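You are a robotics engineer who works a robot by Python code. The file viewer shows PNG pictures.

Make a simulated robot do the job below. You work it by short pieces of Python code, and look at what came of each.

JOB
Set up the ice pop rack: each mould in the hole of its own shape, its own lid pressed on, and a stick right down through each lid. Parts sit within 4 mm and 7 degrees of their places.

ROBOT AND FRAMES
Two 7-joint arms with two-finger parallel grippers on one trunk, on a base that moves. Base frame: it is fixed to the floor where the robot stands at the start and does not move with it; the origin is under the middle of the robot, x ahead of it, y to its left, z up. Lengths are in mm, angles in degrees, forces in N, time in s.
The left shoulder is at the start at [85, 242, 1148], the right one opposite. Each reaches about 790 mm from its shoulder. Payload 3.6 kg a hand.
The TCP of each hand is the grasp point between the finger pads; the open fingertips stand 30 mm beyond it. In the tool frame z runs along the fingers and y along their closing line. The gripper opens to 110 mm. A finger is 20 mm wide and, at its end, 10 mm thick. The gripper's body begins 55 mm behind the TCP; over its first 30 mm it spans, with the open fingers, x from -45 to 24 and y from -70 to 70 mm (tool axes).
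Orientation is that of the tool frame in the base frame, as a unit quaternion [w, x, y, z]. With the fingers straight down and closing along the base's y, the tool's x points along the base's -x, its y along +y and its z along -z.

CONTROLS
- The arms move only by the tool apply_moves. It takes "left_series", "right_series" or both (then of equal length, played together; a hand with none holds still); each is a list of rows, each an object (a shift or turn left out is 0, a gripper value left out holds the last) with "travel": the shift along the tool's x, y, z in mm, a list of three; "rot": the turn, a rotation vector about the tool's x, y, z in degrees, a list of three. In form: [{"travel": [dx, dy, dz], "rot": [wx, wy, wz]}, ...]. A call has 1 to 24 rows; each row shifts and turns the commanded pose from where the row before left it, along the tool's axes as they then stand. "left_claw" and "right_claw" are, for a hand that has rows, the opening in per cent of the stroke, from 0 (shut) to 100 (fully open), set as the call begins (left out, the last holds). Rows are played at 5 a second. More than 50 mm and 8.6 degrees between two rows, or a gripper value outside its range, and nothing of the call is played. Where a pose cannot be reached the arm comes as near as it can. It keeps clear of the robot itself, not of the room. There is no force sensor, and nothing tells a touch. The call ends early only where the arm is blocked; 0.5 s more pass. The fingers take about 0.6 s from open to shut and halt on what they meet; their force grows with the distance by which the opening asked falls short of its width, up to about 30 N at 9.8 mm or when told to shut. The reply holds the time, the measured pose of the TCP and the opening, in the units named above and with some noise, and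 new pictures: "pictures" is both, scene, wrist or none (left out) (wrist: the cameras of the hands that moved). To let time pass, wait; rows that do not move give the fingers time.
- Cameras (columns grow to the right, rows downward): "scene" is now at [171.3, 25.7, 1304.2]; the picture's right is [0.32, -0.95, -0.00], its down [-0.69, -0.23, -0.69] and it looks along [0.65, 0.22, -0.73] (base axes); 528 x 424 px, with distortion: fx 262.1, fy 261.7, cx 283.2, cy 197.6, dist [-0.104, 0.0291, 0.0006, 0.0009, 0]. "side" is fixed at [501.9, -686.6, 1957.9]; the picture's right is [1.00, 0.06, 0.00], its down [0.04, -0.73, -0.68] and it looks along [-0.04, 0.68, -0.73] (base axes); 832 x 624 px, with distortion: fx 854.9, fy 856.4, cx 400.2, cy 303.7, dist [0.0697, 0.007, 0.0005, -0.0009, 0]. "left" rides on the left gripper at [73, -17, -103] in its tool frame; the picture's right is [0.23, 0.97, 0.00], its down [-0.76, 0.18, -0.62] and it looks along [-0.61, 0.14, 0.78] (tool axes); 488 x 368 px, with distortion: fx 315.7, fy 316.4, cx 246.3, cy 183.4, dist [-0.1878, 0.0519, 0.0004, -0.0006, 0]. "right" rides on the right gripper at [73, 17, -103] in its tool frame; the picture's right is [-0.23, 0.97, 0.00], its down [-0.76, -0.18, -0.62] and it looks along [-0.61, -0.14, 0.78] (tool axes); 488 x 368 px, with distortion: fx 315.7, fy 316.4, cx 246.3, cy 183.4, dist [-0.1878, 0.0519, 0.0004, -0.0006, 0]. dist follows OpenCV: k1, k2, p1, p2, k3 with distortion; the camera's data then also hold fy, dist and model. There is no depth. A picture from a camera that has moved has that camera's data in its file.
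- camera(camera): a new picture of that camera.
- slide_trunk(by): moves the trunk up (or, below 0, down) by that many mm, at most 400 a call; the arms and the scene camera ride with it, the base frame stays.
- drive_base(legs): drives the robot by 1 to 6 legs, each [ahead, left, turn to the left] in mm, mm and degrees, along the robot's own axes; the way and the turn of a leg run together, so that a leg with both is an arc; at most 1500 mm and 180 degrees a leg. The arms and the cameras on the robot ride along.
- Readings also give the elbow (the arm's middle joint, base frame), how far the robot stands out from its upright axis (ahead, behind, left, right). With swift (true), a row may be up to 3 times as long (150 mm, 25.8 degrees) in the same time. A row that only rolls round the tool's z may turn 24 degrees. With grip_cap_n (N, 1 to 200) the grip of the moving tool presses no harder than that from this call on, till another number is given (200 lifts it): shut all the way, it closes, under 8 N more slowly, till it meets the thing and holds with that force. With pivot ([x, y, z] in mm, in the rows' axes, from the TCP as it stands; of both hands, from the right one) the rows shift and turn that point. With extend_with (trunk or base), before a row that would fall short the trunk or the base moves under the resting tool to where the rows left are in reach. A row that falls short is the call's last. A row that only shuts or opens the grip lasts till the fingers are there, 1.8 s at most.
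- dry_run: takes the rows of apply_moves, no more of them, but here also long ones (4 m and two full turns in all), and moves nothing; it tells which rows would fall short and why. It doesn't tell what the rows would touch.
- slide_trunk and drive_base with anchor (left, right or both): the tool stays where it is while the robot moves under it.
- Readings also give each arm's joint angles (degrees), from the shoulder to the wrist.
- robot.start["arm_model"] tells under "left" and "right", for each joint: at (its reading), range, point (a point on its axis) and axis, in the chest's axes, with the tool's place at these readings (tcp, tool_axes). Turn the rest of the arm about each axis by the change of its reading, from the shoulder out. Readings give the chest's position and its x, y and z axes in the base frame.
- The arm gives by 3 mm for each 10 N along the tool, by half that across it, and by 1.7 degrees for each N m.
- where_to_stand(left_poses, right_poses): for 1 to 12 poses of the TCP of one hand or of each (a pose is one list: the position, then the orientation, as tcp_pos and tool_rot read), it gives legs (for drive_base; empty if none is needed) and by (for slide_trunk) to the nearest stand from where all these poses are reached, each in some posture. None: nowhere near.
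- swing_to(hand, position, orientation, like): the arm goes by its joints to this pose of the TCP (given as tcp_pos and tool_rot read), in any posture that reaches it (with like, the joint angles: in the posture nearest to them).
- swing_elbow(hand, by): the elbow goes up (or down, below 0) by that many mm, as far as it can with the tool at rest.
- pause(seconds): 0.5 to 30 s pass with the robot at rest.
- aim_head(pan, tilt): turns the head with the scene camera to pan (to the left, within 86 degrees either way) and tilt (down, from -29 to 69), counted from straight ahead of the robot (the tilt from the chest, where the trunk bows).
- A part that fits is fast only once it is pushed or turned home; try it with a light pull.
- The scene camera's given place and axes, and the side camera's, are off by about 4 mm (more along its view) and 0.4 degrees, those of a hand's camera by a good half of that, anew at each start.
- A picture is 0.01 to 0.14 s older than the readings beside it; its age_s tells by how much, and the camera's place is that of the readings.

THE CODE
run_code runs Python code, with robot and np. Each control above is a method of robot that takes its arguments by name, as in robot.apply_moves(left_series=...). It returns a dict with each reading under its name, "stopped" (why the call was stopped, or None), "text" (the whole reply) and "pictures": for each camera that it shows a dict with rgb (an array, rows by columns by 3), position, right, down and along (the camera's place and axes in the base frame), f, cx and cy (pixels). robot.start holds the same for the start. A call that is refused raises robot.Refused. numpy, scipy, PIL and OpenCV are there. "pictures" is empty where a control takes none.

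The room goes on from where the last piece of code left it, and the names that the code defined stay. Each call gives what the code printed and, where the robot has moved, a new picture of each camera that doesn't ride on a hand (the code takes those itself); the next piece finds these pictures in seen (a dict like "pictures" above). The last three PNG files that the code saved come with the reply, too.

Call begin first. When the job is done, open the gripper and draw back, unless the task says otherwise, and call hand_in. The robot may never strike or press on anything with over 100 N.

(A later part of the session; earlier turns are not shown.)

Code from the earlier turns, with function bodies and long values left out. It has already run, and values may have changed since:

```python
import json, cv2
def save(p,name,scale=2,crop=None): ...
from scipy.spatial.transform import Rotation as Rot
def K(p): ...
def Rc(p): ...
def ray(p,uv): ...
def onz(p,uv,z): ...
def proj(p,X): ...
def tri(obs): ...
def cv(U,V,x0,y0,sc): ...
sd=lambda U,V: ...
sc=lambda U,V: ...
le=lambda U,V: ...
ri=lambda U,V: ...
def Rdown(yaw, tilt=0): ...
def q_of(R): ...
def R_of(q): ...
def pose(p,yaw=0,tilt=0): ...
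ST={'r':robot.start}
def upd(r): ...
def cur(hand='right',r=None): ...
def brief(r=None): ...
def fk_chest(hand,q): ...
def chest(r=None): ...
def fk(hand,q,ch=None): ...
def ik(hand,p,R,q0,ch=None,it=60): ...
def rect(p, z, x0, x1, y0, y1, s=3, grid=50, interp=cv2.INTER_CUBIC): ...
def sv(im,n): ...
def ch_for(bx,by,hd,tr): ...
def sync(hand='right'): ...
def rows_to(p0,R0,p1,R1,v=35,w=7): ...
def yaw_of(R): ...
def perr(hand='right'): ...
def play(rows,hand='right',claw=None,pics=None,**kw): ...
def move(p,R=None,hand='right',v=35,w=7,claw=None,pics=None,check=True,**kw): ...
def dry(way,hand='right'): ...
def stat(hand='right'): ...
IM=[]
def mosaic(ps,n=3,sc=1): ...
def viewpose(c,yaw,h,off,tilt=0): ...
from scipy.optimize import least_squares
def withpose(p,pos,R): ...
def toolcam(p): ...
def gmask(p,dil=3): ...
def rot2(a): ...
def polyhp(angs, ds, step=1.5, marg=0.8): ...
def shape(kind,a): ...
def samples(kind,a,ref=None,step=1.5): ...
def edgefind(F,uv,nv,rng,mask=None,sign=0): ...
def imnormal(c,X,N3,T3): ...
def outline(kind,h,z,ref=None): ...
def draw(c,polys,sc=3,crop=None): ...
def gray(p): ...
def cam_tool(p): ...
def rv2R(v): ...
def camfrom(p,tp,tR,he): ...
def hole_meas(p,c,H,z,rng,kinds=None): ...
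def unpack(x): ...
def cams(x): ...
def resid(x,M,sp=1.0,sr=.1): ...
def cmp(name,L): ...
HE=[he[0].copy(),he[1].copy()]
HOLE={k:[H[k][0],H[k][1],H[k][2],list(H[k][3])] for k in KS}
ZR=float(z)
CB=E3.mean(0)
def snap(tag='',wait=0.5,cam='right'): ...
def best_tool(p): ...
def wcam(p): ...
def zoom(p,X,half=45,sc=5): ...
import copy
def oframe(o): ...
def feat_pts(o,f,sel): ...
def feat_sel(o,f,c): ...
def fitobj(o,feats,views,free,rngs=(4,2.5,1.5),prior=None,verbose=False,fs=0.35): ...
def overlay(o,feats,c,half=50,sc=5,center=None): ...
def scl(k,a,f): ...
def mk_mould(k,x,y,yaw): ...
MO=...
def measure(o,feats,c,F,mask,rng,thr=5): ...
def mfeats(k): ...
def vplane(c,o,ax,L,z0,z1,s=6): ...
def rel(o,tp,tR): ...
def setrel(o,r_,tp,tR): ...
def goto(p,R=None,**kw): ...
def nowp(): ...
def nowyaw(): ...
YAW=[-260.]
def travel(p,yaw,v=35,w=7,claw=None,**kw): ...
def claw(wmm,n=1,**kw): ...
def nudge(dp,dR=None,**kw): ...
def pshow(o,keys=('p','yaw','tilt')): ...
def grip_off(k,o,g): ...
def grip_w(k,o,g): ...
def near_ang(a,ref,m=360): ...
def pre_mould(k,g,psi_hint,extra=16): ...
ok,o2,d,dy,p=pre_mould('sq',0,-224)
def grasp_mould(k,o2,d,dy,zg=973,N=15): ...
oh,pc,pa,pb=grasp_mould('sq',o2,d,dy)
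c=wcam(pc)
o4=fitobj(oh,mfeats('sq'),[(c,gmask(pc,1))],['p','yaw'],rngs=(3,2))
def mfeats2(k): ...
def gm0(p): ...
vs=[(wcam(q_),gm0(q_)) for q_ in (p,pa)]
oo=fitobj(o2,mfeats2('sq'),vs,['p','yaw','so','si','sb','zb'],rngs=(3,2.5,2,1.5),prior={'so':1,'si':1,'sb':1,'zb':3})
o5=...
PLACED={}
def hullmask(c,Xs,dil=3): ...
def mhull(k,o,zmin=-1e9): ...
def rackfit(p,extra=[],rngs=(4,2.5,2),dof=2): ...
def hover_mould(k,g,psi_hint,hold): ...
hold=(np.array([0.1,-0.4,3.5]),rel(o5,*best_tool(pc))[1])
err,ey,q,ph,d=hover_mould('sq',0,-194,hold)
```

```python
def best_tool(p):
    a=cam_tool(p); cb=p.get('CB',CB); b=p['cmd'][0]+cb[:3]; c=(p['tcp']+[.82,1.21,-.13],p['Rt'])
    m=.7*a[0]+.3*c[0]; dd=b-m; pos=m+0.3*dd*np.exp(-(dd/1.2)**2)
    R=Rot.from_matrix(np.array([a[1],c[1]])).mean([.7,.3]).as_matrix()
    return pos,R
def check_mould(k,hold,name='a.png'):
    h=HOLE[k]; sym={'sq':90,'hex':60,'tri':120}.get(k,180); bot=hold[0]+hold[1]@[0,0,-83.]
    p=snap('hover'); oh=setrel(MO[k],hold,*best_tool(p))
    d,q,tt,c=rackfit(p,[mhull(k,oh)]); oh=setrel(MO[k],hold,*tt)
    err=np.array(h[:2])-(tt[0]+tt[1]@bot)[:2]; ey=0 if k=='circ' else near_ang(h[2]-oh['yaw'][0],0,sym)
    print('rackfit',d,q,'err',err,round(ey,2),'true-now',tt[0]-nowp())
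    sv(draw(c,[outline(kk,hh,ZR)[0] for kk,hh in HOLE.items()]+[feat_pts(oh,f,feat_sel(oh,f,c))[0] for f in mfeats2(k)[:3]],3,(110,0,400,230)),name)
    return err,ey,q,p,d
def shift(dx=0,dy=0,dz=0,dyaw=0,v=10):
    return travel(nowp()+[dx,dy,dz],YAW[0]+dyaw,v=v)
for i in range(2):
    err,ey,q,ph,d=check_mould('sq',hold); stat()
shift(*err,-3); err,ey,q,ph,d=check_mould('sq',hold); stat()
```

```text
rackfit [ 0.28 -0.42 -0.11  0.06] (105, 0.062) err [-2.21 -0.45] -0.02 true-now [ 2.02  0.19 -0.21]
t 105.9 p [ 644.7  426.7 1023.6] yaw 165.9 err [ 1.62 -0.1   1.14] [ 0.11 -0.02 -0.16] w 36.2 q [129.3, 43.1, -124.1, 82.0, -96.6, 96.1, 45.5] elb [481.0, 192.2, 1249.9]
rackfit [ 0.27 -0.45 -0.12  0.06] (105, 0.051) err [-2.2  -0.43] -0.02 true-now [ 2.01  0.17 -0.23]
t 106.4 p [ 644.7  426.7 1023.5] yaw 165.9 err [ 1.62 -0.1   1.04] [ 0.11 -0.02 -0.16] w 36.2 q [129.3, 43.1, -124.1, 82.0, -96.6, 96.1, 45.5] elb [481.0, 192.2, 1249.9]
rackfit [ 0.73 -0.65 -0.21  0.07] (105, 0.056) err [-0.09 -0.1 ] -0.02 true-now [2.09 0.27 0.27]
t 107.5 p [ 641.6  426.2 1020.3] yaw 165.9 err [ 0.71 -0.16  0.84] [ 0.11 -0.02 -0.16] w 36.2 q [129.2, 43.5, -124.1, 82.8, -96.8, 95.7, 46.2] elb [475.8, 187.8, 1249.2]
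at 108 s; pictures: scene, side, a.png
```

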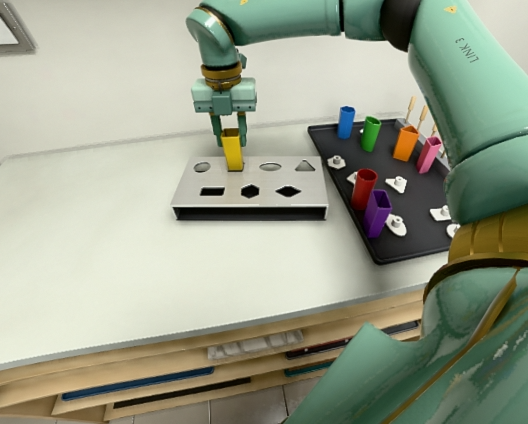

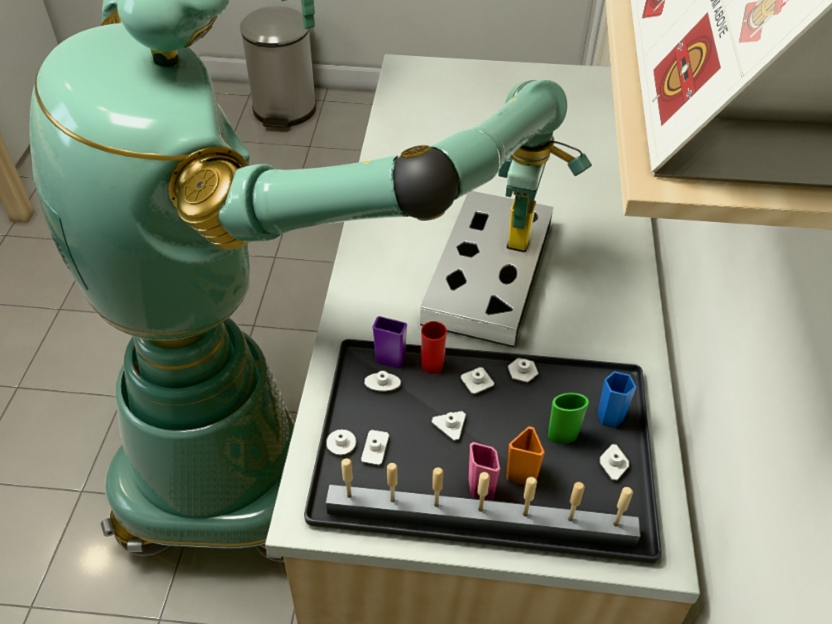

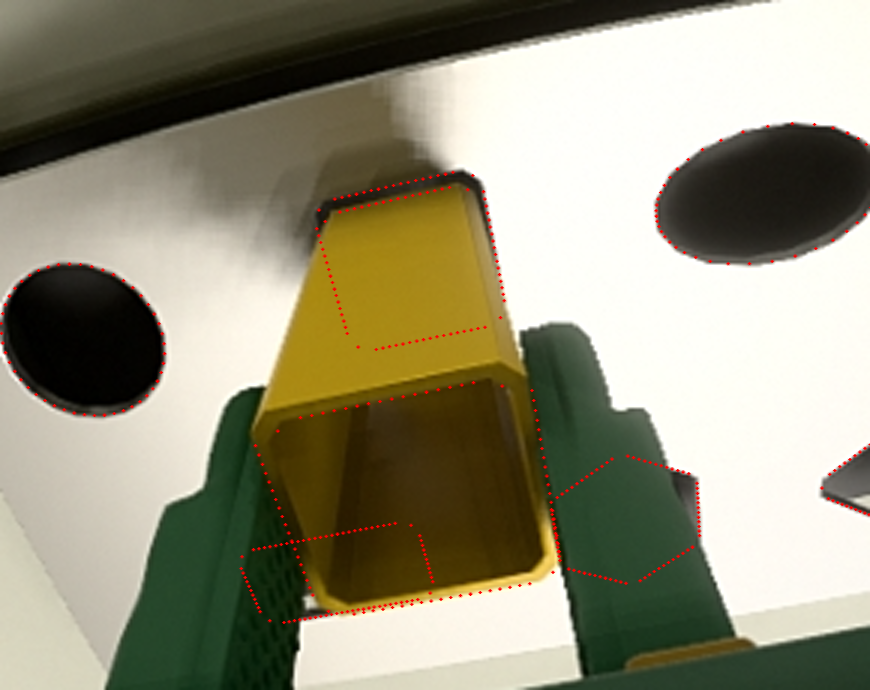

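```python
def adopt(p,d,gain=1.0):
    tp,_=best_tool(p); CB[:3]+=gain*(tp+d[:3]-nowp())
adopt(ph,d)
def inhand(k,hold,p,free=('p','tilt')):
    tt=best_tool(p); o=setrel(MO[k],hold,*tt); f=mfeats2(k)[:2]
    if tt[0][2]>1015: f=mfeats2(k)
    o=fitobj(o,f,[(wcam(p),gm0(p))],list(free),rngs=(3,2),prior={'p':3,'tilt':1}); return rel(o,*tt),o['q']
ims=[]
for z_ in (1008,990,978,975,973):
    travel([*nowp()[:2],z_],YAW[0],v=6); p=snap('ins'); d,q,tt,c=rackfit(p,[mhull('sq',setrel(MO['sq'],hold,*best_tool(p)))])
    h2,q2=inhand('sq',hold,p,('p',)); print(z_,'true',tt[0],'-now',tt[0]-nowp(),q,'hand',h2[0],q2); ims.append(p['rgb'][20:240,130:370])
    if abs(h2[0][2]-hold[0][2])>3.5: break
sv(mosaic(ims,3,2),'a.png')
```

```text
1008 true [ 641.92  426.96 1007.89] -now [-0.84  0.07 -0.11] (99, 0.084) hand [-0.1  -0.65  4.2 ] (62, 0.292, 0.73)
990 true [642.32 426.02 989.77] -now [-0.44 -0.87 -0.23] (98, 0.098) hand [ 0.02 -0.66  3.87] (72, 0.37, 0.78)
978 true [641.72 426.36 977.53] -now [-1.04 -0.53 -0.47] (98, 0.1) hand [ 0.13 -0.58  3.74] (76, 0.243, 0.76)
975 true [641.31 426.61 975.65] -now [-1.45 -0.28  0.65] (97, 0.127) hand [ 0.14 -0.6   3.73] (76, 0.247, 0.75)
973 true [641.41 426.58 975.6 ] -now [-1.35 -0.31  2.6 ] (97, 0.124) hand [ 0.11 -0.63  3.79] (77, 0.25, 0.79)
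at 114 s; pictures: scene, side, a.png
```

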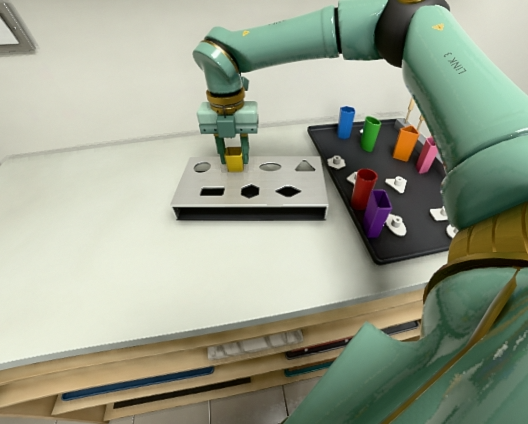

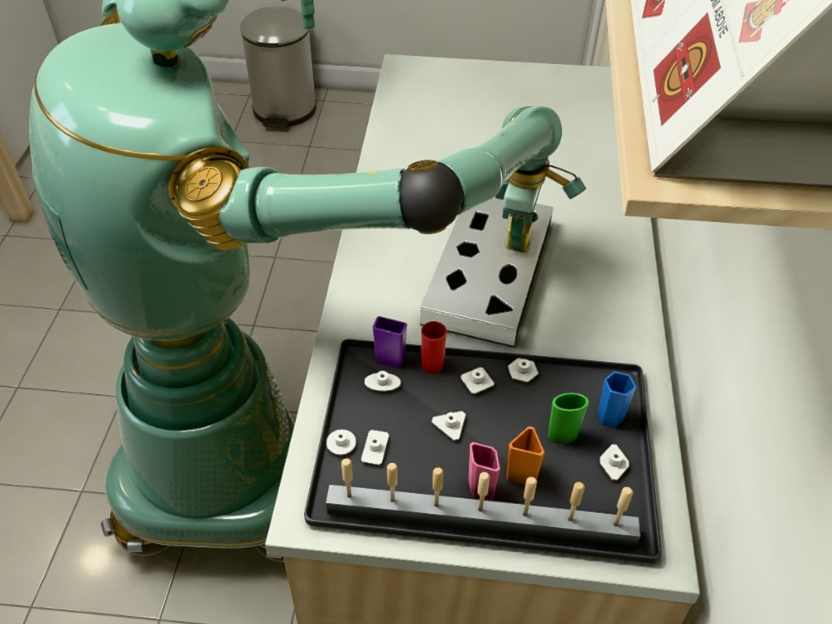

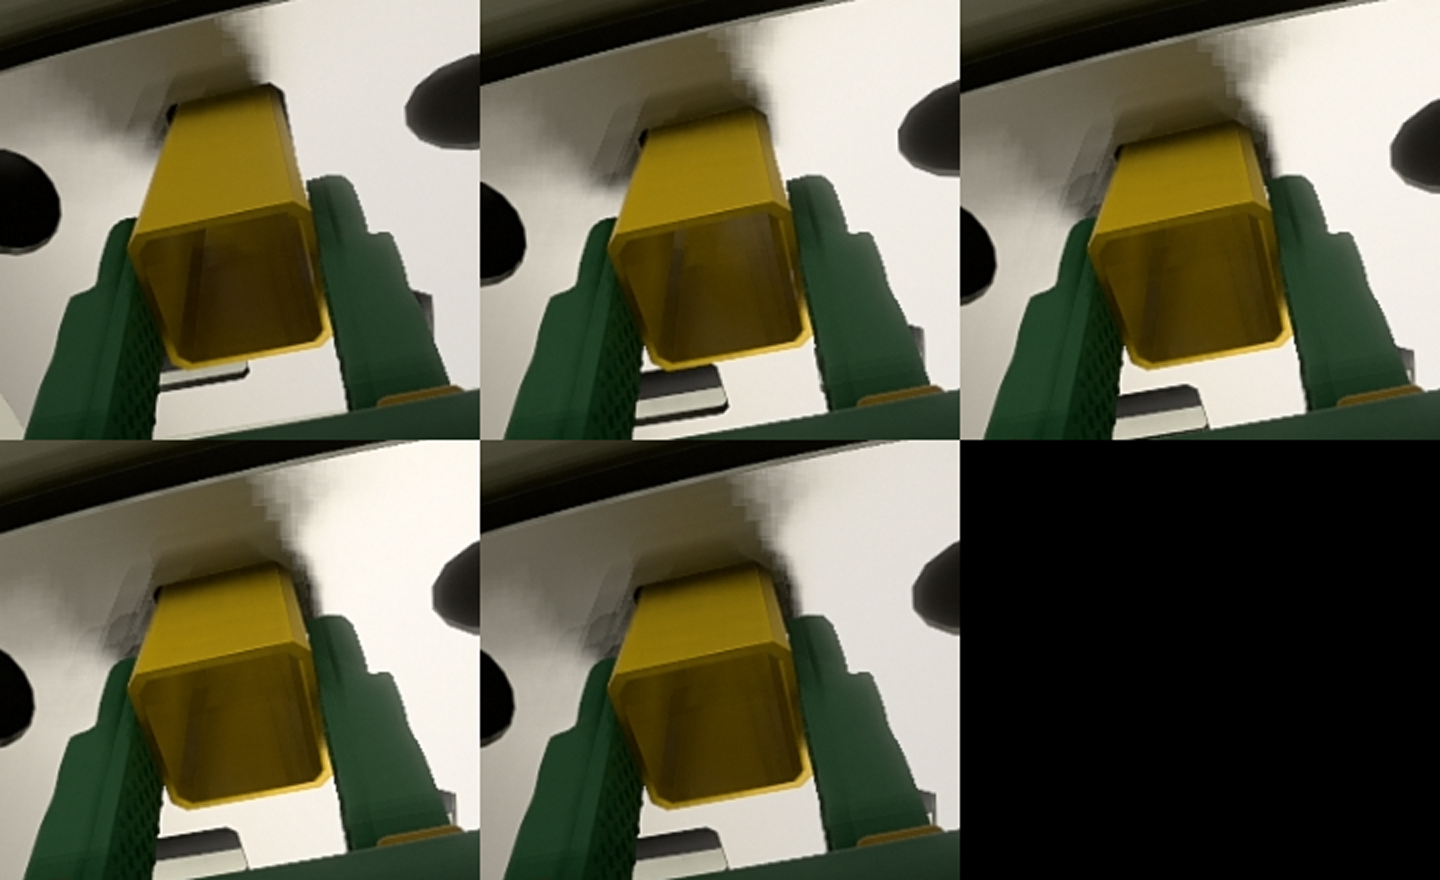

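```python
def release_mould(k,hold,wopen):
    claw(wopen,2); p0=nowp(); travel([p0[0],p0[1],1012],YAW[0],v=15)
    p=snap('placed'); o=setrel(MO[k],hold,*best_tool(p)); h=HOLE[k]; sym={'sq':90,'hex':60,'tri':120}.get(k,180)
    o['p']=[h[0],h[1],972.]; o['tilt']=[0,0]; o['yaw']=[h[2]]; PLACED[k]=o
    d,q,tt,c=rackfit(p)
    o2=fitobj(o,mfeats(k)[:4],[(c,gmask(p))],[('p',0),('p',1)]+([] if k=='circ' else ['yaw']),rngs=(3,2)); print('rack',d,q); pshow(o2); print('off hole',np.array(o2['p'][:2])-h[:2])
    sv(overlay(o2,mfeats(k)[:4],c,100,3),'b.png')
    travel([p0[0],p0[1],1075],YAW[0])
travel([*nowp()[:2],975.3],YAW[0],v=6)
release_mould('sq',hold,52)
CB[:3]=[0.3,0.2,0.5]
ok,o2,d,dy,p=pre_mould('tri',120,-192)
```

```text
rack [-0.8  -0.53  1.35  0.02] (150, 0.063)
(97, 0.742, 0.47) p [641.22 426.56 972.  ] yaw [-14.39] tilt [0 0]
off hole [-1.73 -0.44]
t 121.8 p [ 634.9   -8.4 1008.9] yaw 167.4 err [-1.59 -0.53 -0.6 ] [ 0.01  0.1  -0.34] w 58.3 q [153.7, 95.7, -126.8, 73.0, -147.3, 131.4, -27.8] elb [352.8, -16.2, 1134.6]
(194, 0.378, 0.7) p [635.42 -12.   969.  ] yaw [-42.56] tilt [0 0]
ok True corr [0.84 0.81] 0.03 z est 1009.0680026650449
at 122 s; pictures: scene, side, b.png, a.png
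```

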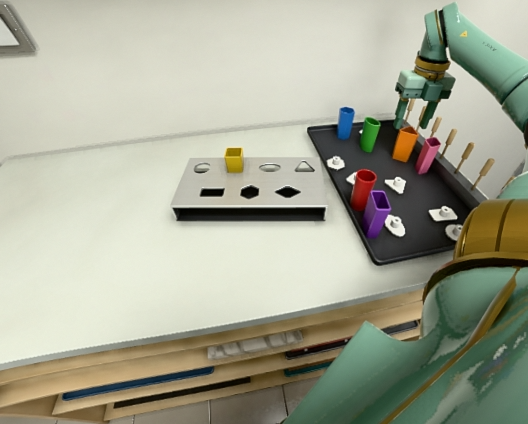

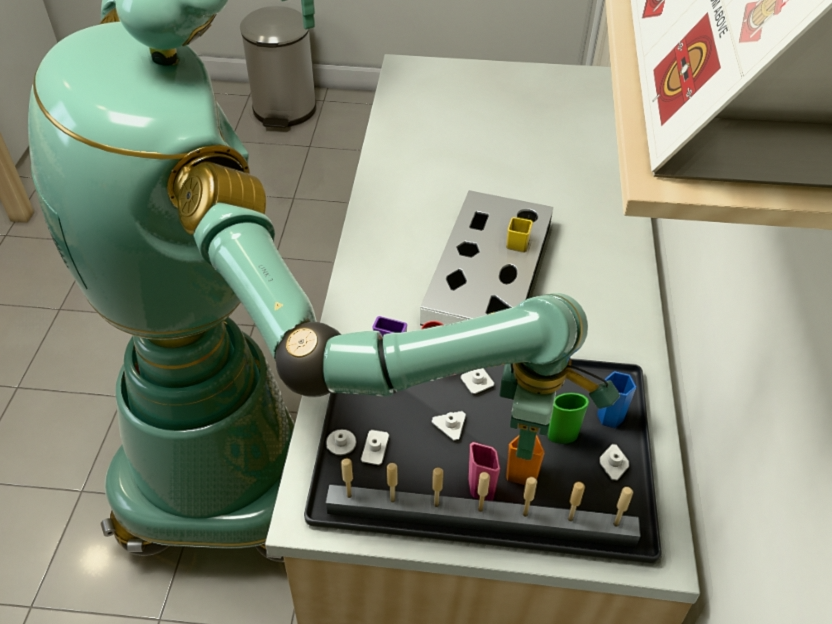

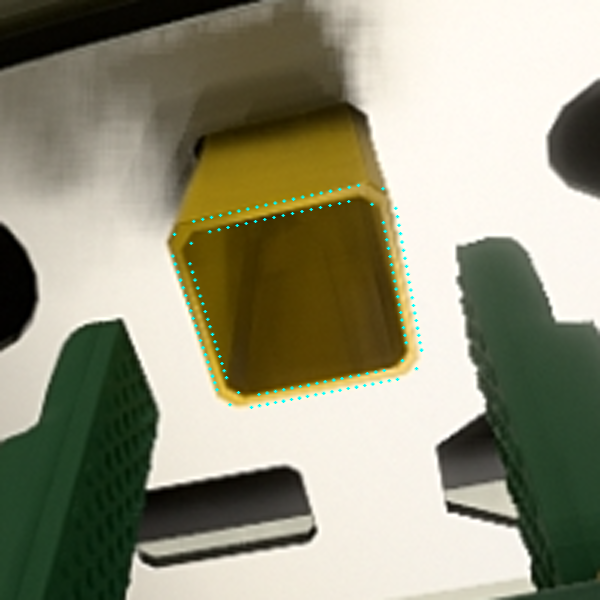

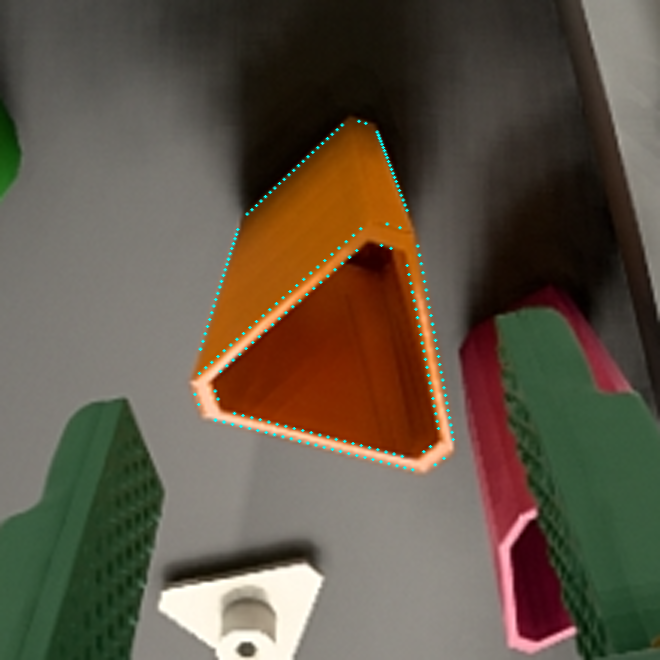

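```python
def get_hold(k,oh,pc):
    tt=best_tool(pc); o=fitobj(oh,mfeats2(k),[(wcam(pc),gm0(pc))],[('p',0),('p',1),'tilt']+([] if k=='circ' else ['yaw']),rngs=(3.5,2.5,2),prior={'p':2,'tilt':1,'yaw':2})
    h=rel(o,*tt); print('held fit',o['q'],'exp',rel(oh,*tt)[0],'got',h[0],'bottom',h[0]+h[1]@[0,0,-83.],'dyaw %.2f'%(o['yaw'][0]-oh['yaw'][0]))
    sv(overlay(o,mfeats2(k),wcam(pc),95,3),'c.png'); return h,o['q']
def elbow_up(zmin=1190,to=1240):
    e=ST['r']['right_elbow'][2]
    if e<zmin: upd(robot.swing_elbow(hand='right',by=float(to-e)))
for k in MO: MO[k]['zb']=[-83.]
oh,pc,pa,pb=grasp_mould('tri',o2,d,dy)
hold,q=get_hold('tri',oh,pc)
assert ST['r']['right_grip_width']>30
elbow_up(); stat()
err,ey,q,ph,d=hover_mould('tri',120,-224,hold)
shift(*err,-3,ey); err,ey,q,ph,d=check_mould('tri',hold); stat()
```

```text
t 126.6 p [634.8  -7.2 971.9] yaw 167.5 err [-2.53 -0.14 -0.6 ] [ 0.01  0.1  -0.26] w 41.5 q [148.6, 96.5, -129.1, 73.4, -138.3, 120.2, -20.3] elb [346.5, -19.3, 1130.2]
t 128.6 p [ 634.8   -7.4 1078.7] yaw 167.5 err [-2.53 -0.34 -0.8 ] [ 0.22 -0.15 -0.26] w 41.5 q [145.9, 90.4, -111.1, 68.9, -159.3, 147.5, -40.7] elb [365.9, -12.6, 1159.8]
held fit (140, 0.208, 0.8) exp [0.38 5.14 3.31] got [-0.26  4.53  3.31] bottom [ 0.15  4.07 86.31] dyaw 0.20
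t 132.4 p [ 635.4   -9.1 1077.3] yaw 167.5 err [-1.93 -2.04 -2.2 ] [ 0.11 -0.02 -0.26] w 41.5 q [137.4, 90.6, -107.3, 68.9, -152.2, 140.3, -34.7] elb [360.8, -9.7, 1176.8]
t 135.6 p [ 602.5  280.7 1021.9] yaw -165.1 err [-0.09  0.26 -0.6 ] [-0.09 -0.02 -0.49] w 41.5 q [116.2, 73.7, -99.6, 102.8, -123.3, 116.5, 4.8] elb [427.3, 50.9, 1183.6]
psi -164.7 rackfit [ 1.03 -0.02 -0.21 -0.01] (75, 0.104) err [-1.35 -1.53] 0.3
rackfit [ 0.82  0.24  0.15 -0.  ] (73, 0.125) err [-0.29  0.63] -0.19 true-now [ 1.61  0.92 -1.38]
t 137.2 p [ 601.8  279.2 1017.1] yaw -164.5 err [ 0.56  0.29 -2.4 ] [-0.1   0.09 -0.2 ] w 41.4 q [115.9, 74.2, -99.7, 103.2, -123.3, 116.0, 4.4] elb [426.2, 49.1, 1184.2]
at 137 s; pictures: scene, side, c.png, a.png
```

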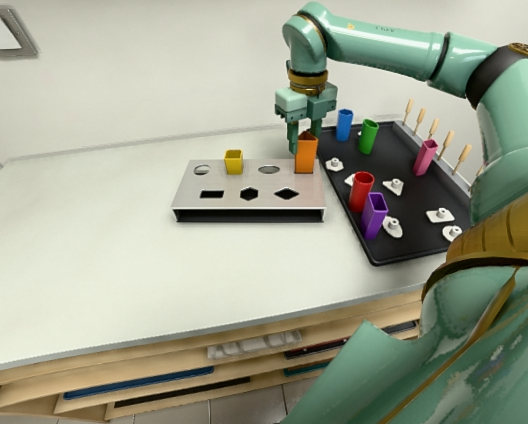

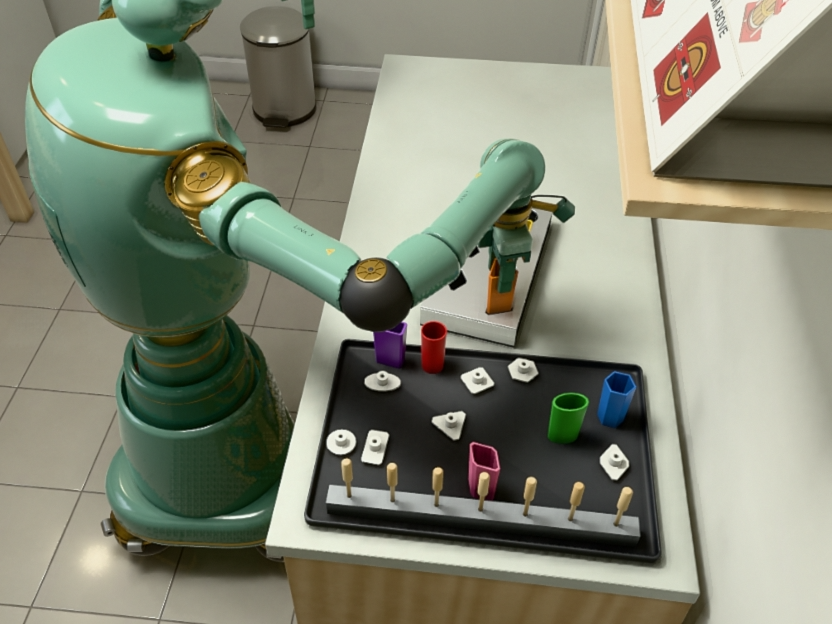

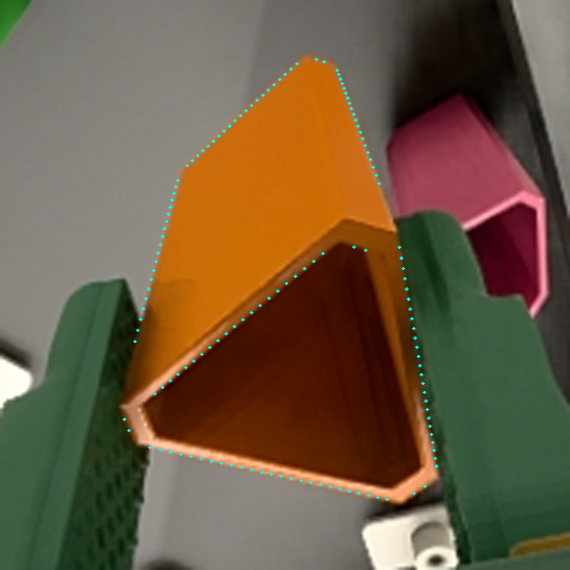

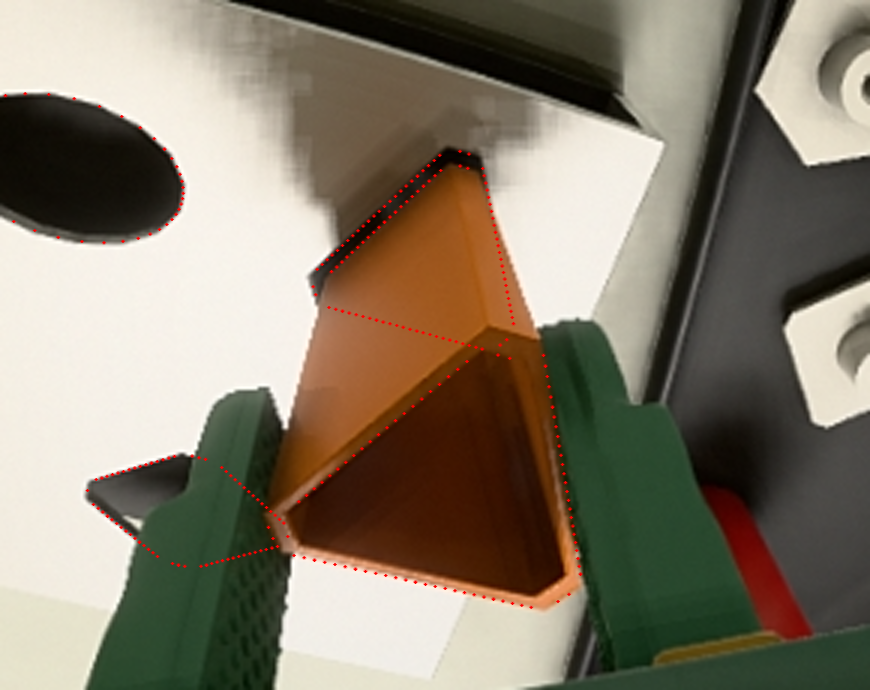

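```python
def insert_mould(k,hold,err,ey,ph,d):
    adopt(ph,d); h=HOLE[k]; mid=hold[0]+hold[1]@[0,0,-42.]
    zc=972.1+hold[0][2]; ims=[]
    for z_ in (1006,988,zc+3,zc-1):
        e=np.clip(err,-1.2,1.2) if z_>zc else np.zeros(2)
        travel([*(nowp()[:2]+e),z_],YAW[0],v=7); p=snap('ins'); d,q,tt,c=rackfit(p,[mhull(k,setrel(MO[k],hold,*best_tool(p)))])
        h2,q2=inhand(k,hold,p,('p',)); err=np.array(h[:2])-(tt[0]+tt[1]@mid)[:2]
        if q[0]<25: err*=.5
        print('%.1f'%z_,'z-now %.2f'%(tt[0][2]-nowp()[2]),'err',err,q,'hand',h2[0]-hold[0],q2); ims.append(p['rgb'][20:240,130:370])
        if (z_>zc and tt[0][2]-nowp()[2]>3) or abs(h2[0][2]-hold[0][2])>4:
            sv(mosaic(ims,2,2),'c.png'); raise RuntimeError('blocked?')
    sv(mosaic(ims,4,1.3),'c.png')
def release_mould(k,hold,wopen):
    claw(wopen,2); p0=nowp(); travel([p0[0],p0[1],1012],YAW[0],v=15)
    p=snap('placed'); o=copy.deepcopy(MO[k]); h=HOLE[k]
    o['p']=[h[0],h[1],972.]; o['tilt']=[0,0]; o['yaw']=[h[2]]; PLACED[k]=o
    c=wcam(p); sv(overlay(o,mfeats(k)[:4],c,90,3),'b.png')
    travel([p0[0],p0[1],1075],YAW[0]); CB[:3]=[0.3,0.2,0.3]
insert_mould('tri',hold,err,ey,ph,d)
release_mould('tri',hold,57)
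ok,o2,d,dy,p=pre_mould('dia',55.8,-90)
```

```text
1006.0 z-now 0.28 err [1.   0.13] (63, 0.09) hand [-0.31 -0.07  0.61] (74, 0.187, 0.74)
988.0 z-now 1.03 err [0.41 0.01] (63, 0.12) hand [-0.22 -0.07  0.52] (71, 0.198, 0.73)
978.4 z-now 1.19 err [ 0.22 -0.74] (63, 0.182) hand [-0.27 -0.08  0.58] (75, 0.171, 0.73)
974.4 z-now 2.02 err [-0.17  0.21] (62, 0.126) hand [-0.16 -0.03  0.43] (75, 0.197, 0.75)
t 150.9 p [ 575.3  -38.8 1008.4] yaw -83.1 err [-1.26 -0.06 -1.3 ] [ 0.03 -0.22 -0.21] w 50.4 q [98.5, 106.8, -79.4, 84.4, -132.3, 122.0, -131.3] elb [288.4, -50.4, 1153.8]
(176, 0.184, 0.86) p [576.17 -39.03 969.  ] yaw [-49.06] tilt [0 0]
ok True corr [ 0.56 -1.44] -0.15 z est 1009.2267258587707
at 151 s; pictures: scene, side, c.png, b.png, a.png
```

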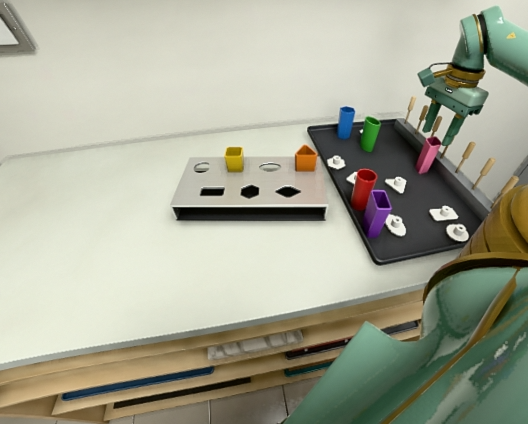

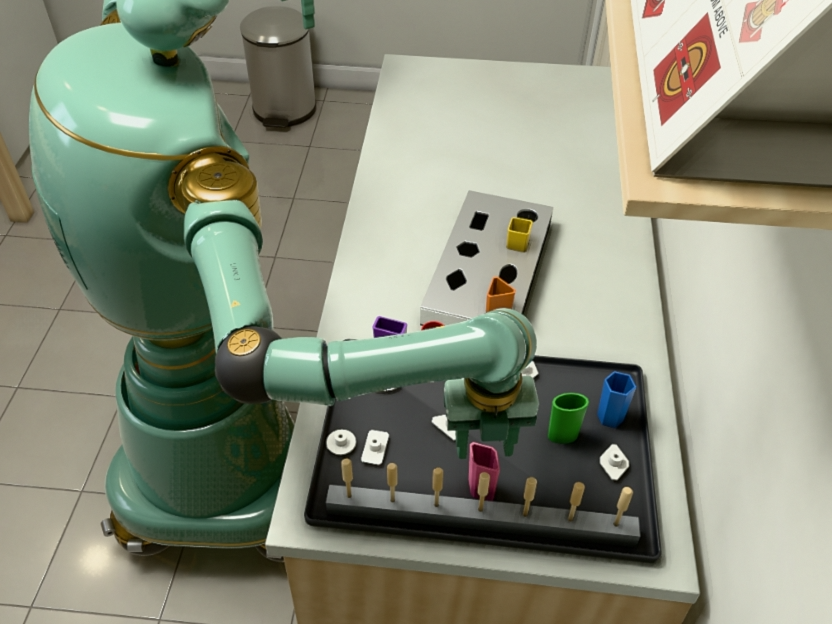

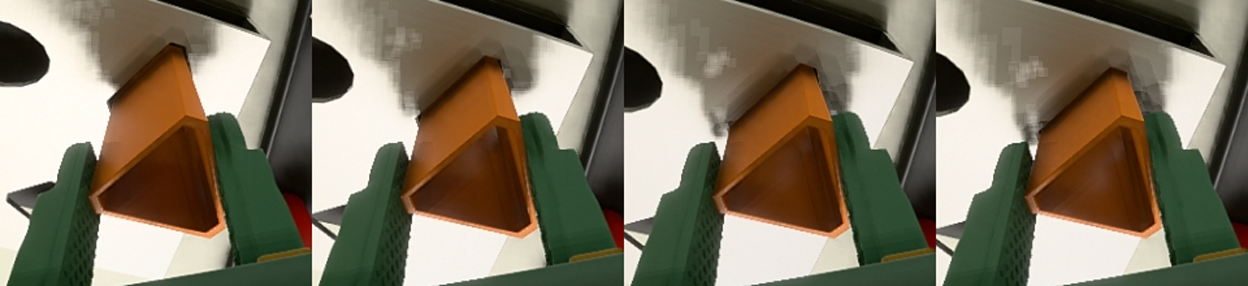

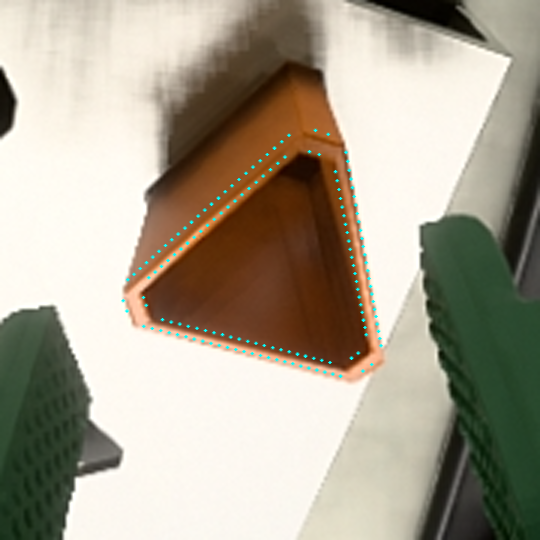

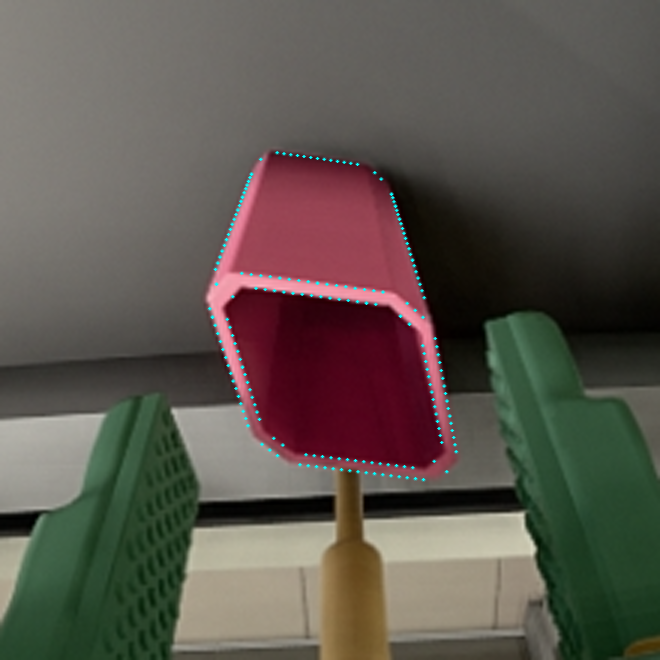

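```python
def pick_and_hover(k,g,psi_place,o2,d,dy):
    oh,pc,pa,pb=grasp_mould(k,o2,d,dy)
    hold,q=get_hold(k,oh,pc)
    assert ST['r']['right_grip_width']>20
    err,ey,q,ph,d=hover_mould(k,g,psi_place,hold)
    assert np.linalg.norm(err)<4 and q[0]>20 and q[1]<.3
    shift(*err,-2,ey); err,ey,q,ph,d=check_mould(k,hold); stat()
    return hold,err,ey,ph,d
hold,err,ey,ph,d=pick_and_hover('dia',55.8,-138,o2,d,dy)
```

```text
t 155.3 p [576.2 -41.4 972.4] yaw -83.1 err [-0.93 -1.22 -0.3 ] [ 0.1   0.03 -0.06] w 34.3 q [99.7, 107.2, -86.8, 84.7, -127.0, 112.9, -126.5] elb [285.5, -47.1, 1149.7]
t 157.4 p [ 574.4  -40.5 1079.3] yaw -83.1 err [-2.73 -0.32 -0.4 ] [ 0.02 -0.06 -0.06] w 34.3 q [83.3, 105.1, -56.0, 80.2, -140.6, 137.5, -142.5] elb [299.4, -40.0, 1180.8]
held fit (125, 0.313, 0.76) exp [0.07 0.34 3.46] got [-0.41 -0.3   3.45] bottom [-0.4   0.29 86.45] dyaw 0.71
t 161.5 p [ 536.4  334.3 1023.6] yaw -139.3 err [-0.16 -0.15  0.76] [-0.02 -0.15 -0.2 ] w 34.3 q [91.8, 70.0, -67.1, 117.4, -134.2, 131.7, -11.6] elb [445.9, 70.8, 1140.4]
psi -139.2 rackfit [ 1.15  0.45 -0.01 -0.  ] (16, 0.02) err [-2.05 -0.62] 0.15
Traceback (most recent call last):
  File "code34", line 10, in <module>
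    hold,err,ey,ph,d=pick_and_hover('dia',55.8,-138,o2,d,dy)
                     ~~~~~~~~~~~~~~^^^^^^^^^^^^^^^^^^^^^^^^^
  File "code34", line 7, in pick_and_hover
    assert np.linalg.norm(err)<4 and q[0]>20 and q[1]<.3
           ^^^^^^^^^^^^^^^^^^^^^^^^^^^^^^^^^^^^^^^^^^^^^
AssertionError
at 162 s; pictures: scene, side, c.png, a.png
```

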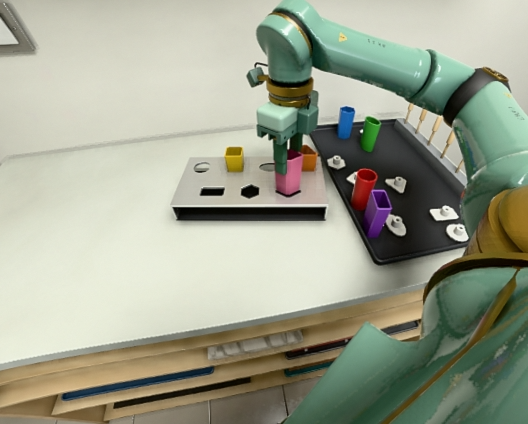

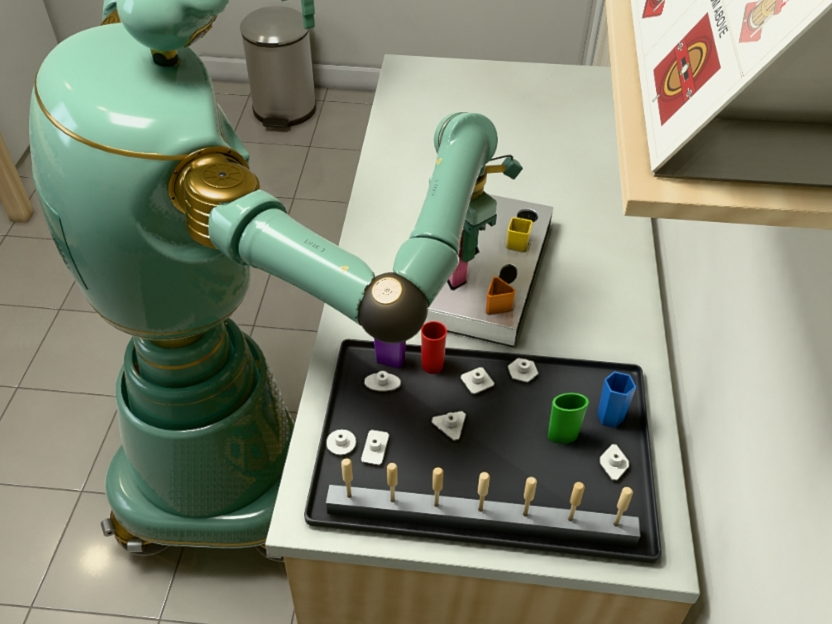

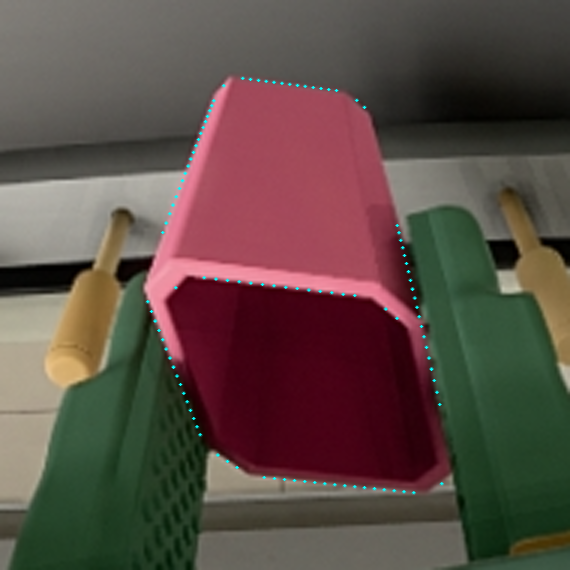

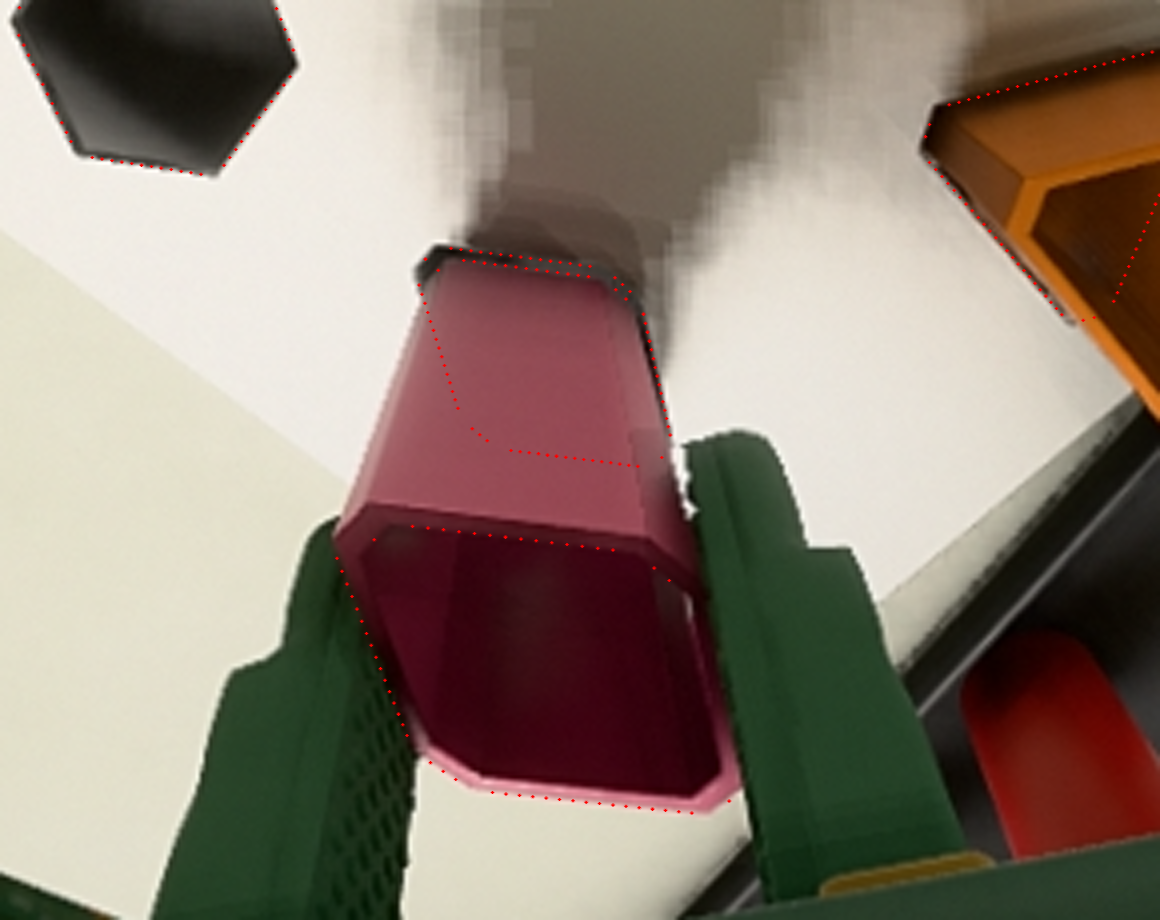

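```python
OCC=[]
def rackfit(p,extra=[],rngs=(4,2.5,2),prior=(1.,1.,.5,.1)):
    tp,tR=best_tool(p); d=np.zeros(4); G=gray(p)
    def cam(d): return camfrom(p,tp+d[:3],rv2R([0,0,d[3]])@tR,HE)
    m0=gmask(p)|hullmask(cam(d),extra+OCC,1); hm={k:hullmask(cam(d),[mhull(k,o,ZR)],2) for k,o in PLACED.items()}
    for rng in rngs:
        c=cam(d); XX=[];UV=[];NV=[]
        for k,h in HOLE.items():
            m=m0.copy()
            for kk in hm:
                if kk!=k: m|=hm[kk]
            X,N,ref=outline(k,h,ZR); T=np.c_[-N[:,1],N[:,0],N[:,2]]; e=c['position']-X
            if ((-e)@Rc(c)[:,2]<20).any(): continue
            uv,nv=imnormal(c,X,N,T); off,st=edgefind(G,uv,nv,rng,m,1); ok=((e*N).sum(1)/e[:,2]>(.15 if k in PLACED else -.1))&(st>12)
            XX.append(X[ok]);UV.append((uv+nv*off[:,None])[ok]);NV.append(nv[ok])
        XX=np.vstack(XX);UV=np.vstack(UV);NV=np.vstack(NV)
        sig=np.array(prior)
        sol=least_squares(lambda d:np.r_[((proj(cam(d),XX)-UV)*NV).sum(1),d/sig*.5],d,loss='cauchy',f_scale=max(.3,rng/5)); d=sol.x
    r=sol.fun[:-4]; return d,(len(r),round(float(np.median(np.abs(r))),3) if len(r) else 9),(tp+d[:3],rv2R([0,0,d[3]])@tR),cam(d)
G_={}
pa=[q_ for q_ in IM if q_['tag']=='open'][-1]; pc=[q_ for q_ in IM if q_['tag']=='held'][-1]
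hold,q=get_hold('dia',setrel(o2,rel(o2,*best_tool(pa)),*best_tool(pc)),pc)
err,ey,q,ph,d=check_mould('dia',hold)
shift(*err,-2,ey); err,ey,q,ph,d=check_mould('dia',hold); stat()
def pick_and_hover(k,g,psi_place,o2,d,dy):
    oh,pc,pa,pb=grasp_mould(k,o2,d,dy)
    hold,q=get_hold(k,oh,pc); G_['hold']=hold
    assert ST['r']['right_grip_width']>20
    err,ey,q,ph,d=hover_mould(k,g,psi_place,hold)
    assert np.linalg.norm(err)<4 and q[0]>12 and q[1]<.35
    shift(*err,-2,ey); err,ey,q,ph,d=check_mould(k,hold); stat()
    return hold,err,ey,ph,d
```

```text
held fit (125, 0.313, 0.76) exp [0.07 0.34 3.46] got [-0.41 -0.3   3.45] bottom [-0.4   0.29 86.45] dyaw 0.71
rackfit [ 0.01  0.72  0.09 -0.97] (35, 0.163) err [-0.92 -0.96] 1.12 true-now [0.52 0.99 0.16]
rackfit [-0.47 -0.06  1.52 -0.94] (33, 0.112) err [-0.24  0.27] 0.19 true-now [ 0.73  0.68 -0.17]
t 163.7 p [ 537.7  333.4 1020.1] yaw -138.4 err [ 2.06 -0.09 -0.74] [-0.01 -0.15 -0.44] w 34.3 q [91.6, 70.3, -67.2, 117.6, -134.0, 131.2, -12.4] elb [444.9, 69.1, 1138.0]
at 164 s; pictures: scene, side, c.png, a.png
```

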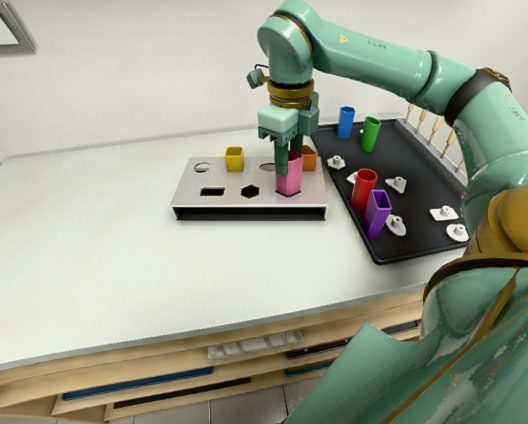

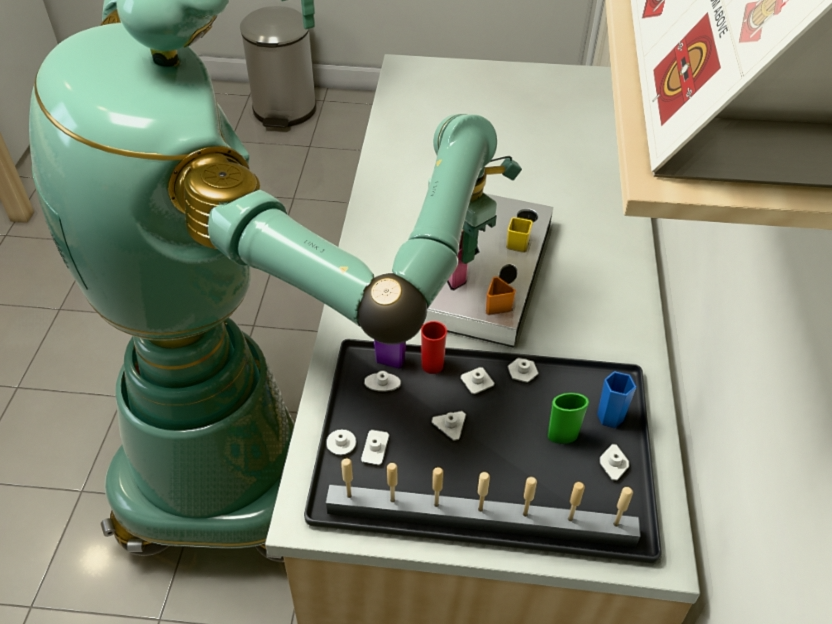

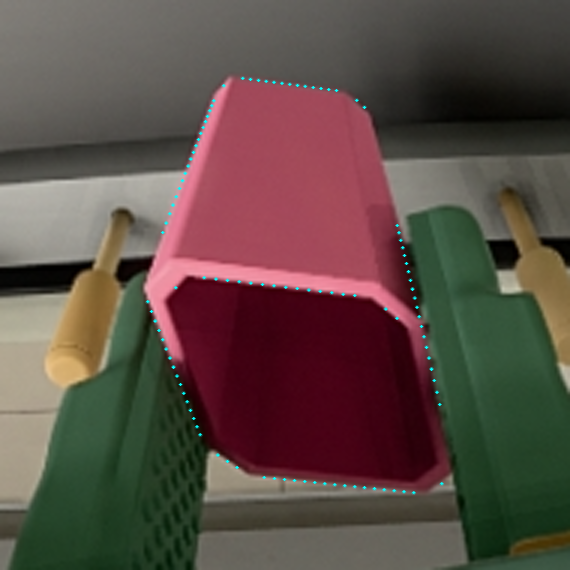

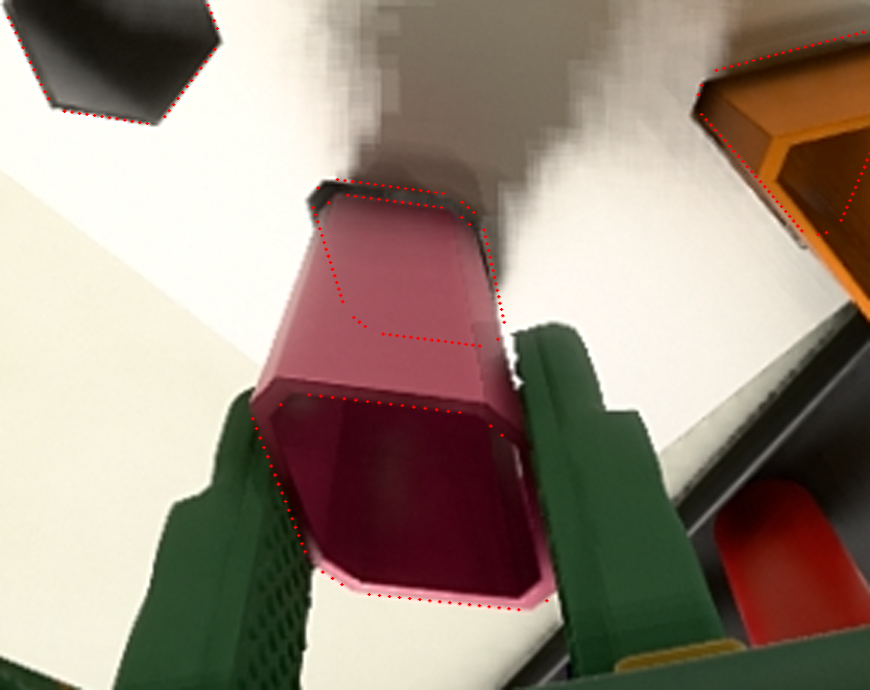

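```python
def robust(r,s_): return np.sign(r)*s_*np.sqrt(np.log1p((r/s_)**2))
def rackfit(p,extra=[],rngs=(4,2.5,2),prior=(1.,1.,.5,.1)):
    tp,tR=best_tool(p); d=np.zeros(4); G=gray(p)
    def cam(d): return camfrom(p,tp+d[:3],rv2R([0,0,d[3]])@tR,HE)
    m=gmask(p)|hullmask(cam(d),extra+OCC,1)|hullmask(cam(d),[mhull(k,o,ZR) for k,o in PLACED.items()],3)
    for rng in rngs:
        c=cam(d); XX=[np.zeros((0,3))];UV=[np.zeros((0,2))];NV=[np.zeros((0,2))];WW=[np.zeros(0)]
        for k,h in HOLE.items():
            if k in PLACED: continue
            X,N,ref=outline(k,h,ZR); T=np.c_[-N[:,1],N[:,0],N[:,2]]; e=c['position']-X
            if ((-e)@Rc(c)[:,2]<20).any(): continue
            uv,nv=imnormal(c,X,N,T); off,st=edgefind(G,uv,nv,rng,m,1); fac=(e*N).sum(1)/e[:,2]; ok=(fac>-.3)&(st>12)
            XX.append(X[ok]);UV.append((uv+nv*off[:,None])[ok]);NV.append(nv[ok]);WW.append(np.where(fac[ok]>-.05,1,.3))
        XX=np.vstack(XX);UV=np.vstack(UV);NV=np.vstack(NV);WW=np.concatenate(WW)
        if len(XX)==0: return d,(0,0),(tp,tR),cam(d)
        sig=np.array(prior)
        sol=least_squares(lambda d:np.r_[WW*robust(((proj(cam(d),XX)-UV)*NV).sum(1),max(.3,rng/5)),d/sig*.5],d); d=sol.x
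    r=sol.fun[:-4]/WW; return d,(len(r),round(float(np.median(np.abs(r))),3)),(tp+d[:3],rv2R([0,0,d[3]])@tR),cam(d)
err,ey,q,ph,d=check_mould('dia',hold)
shift(*err,0,ey); err,ey,q,ph,d=check_mould('dia',hold); stat()
```

```text
rackfit [ 0.29 -0.15 -0.01 -0.  ] (27, 0.044) err [-1.01  0.35] -0.75 true-now [ 1.49  0.59 -1.7 ]
rackfit [-0.01  0.11  0.05  0.  ] (28, 0.034) err [ 0.15 -0.26] -0.29 true-now [ 1.38  0.83 -0.98]
t 165.1 p [ 534.9  333.5 1020. ] yaw -138.9 err [ 0.27 -0.34 -0.84] [ 0.03 -0.26 -0.2 ] w 34.3 q [91.4, 70.2, -67.0, 117.9, -134.0, 131.2, -11.6] elb [444.1, 67.1, 1139.2]
at 165 s; pictures: scene, side, a.png
```

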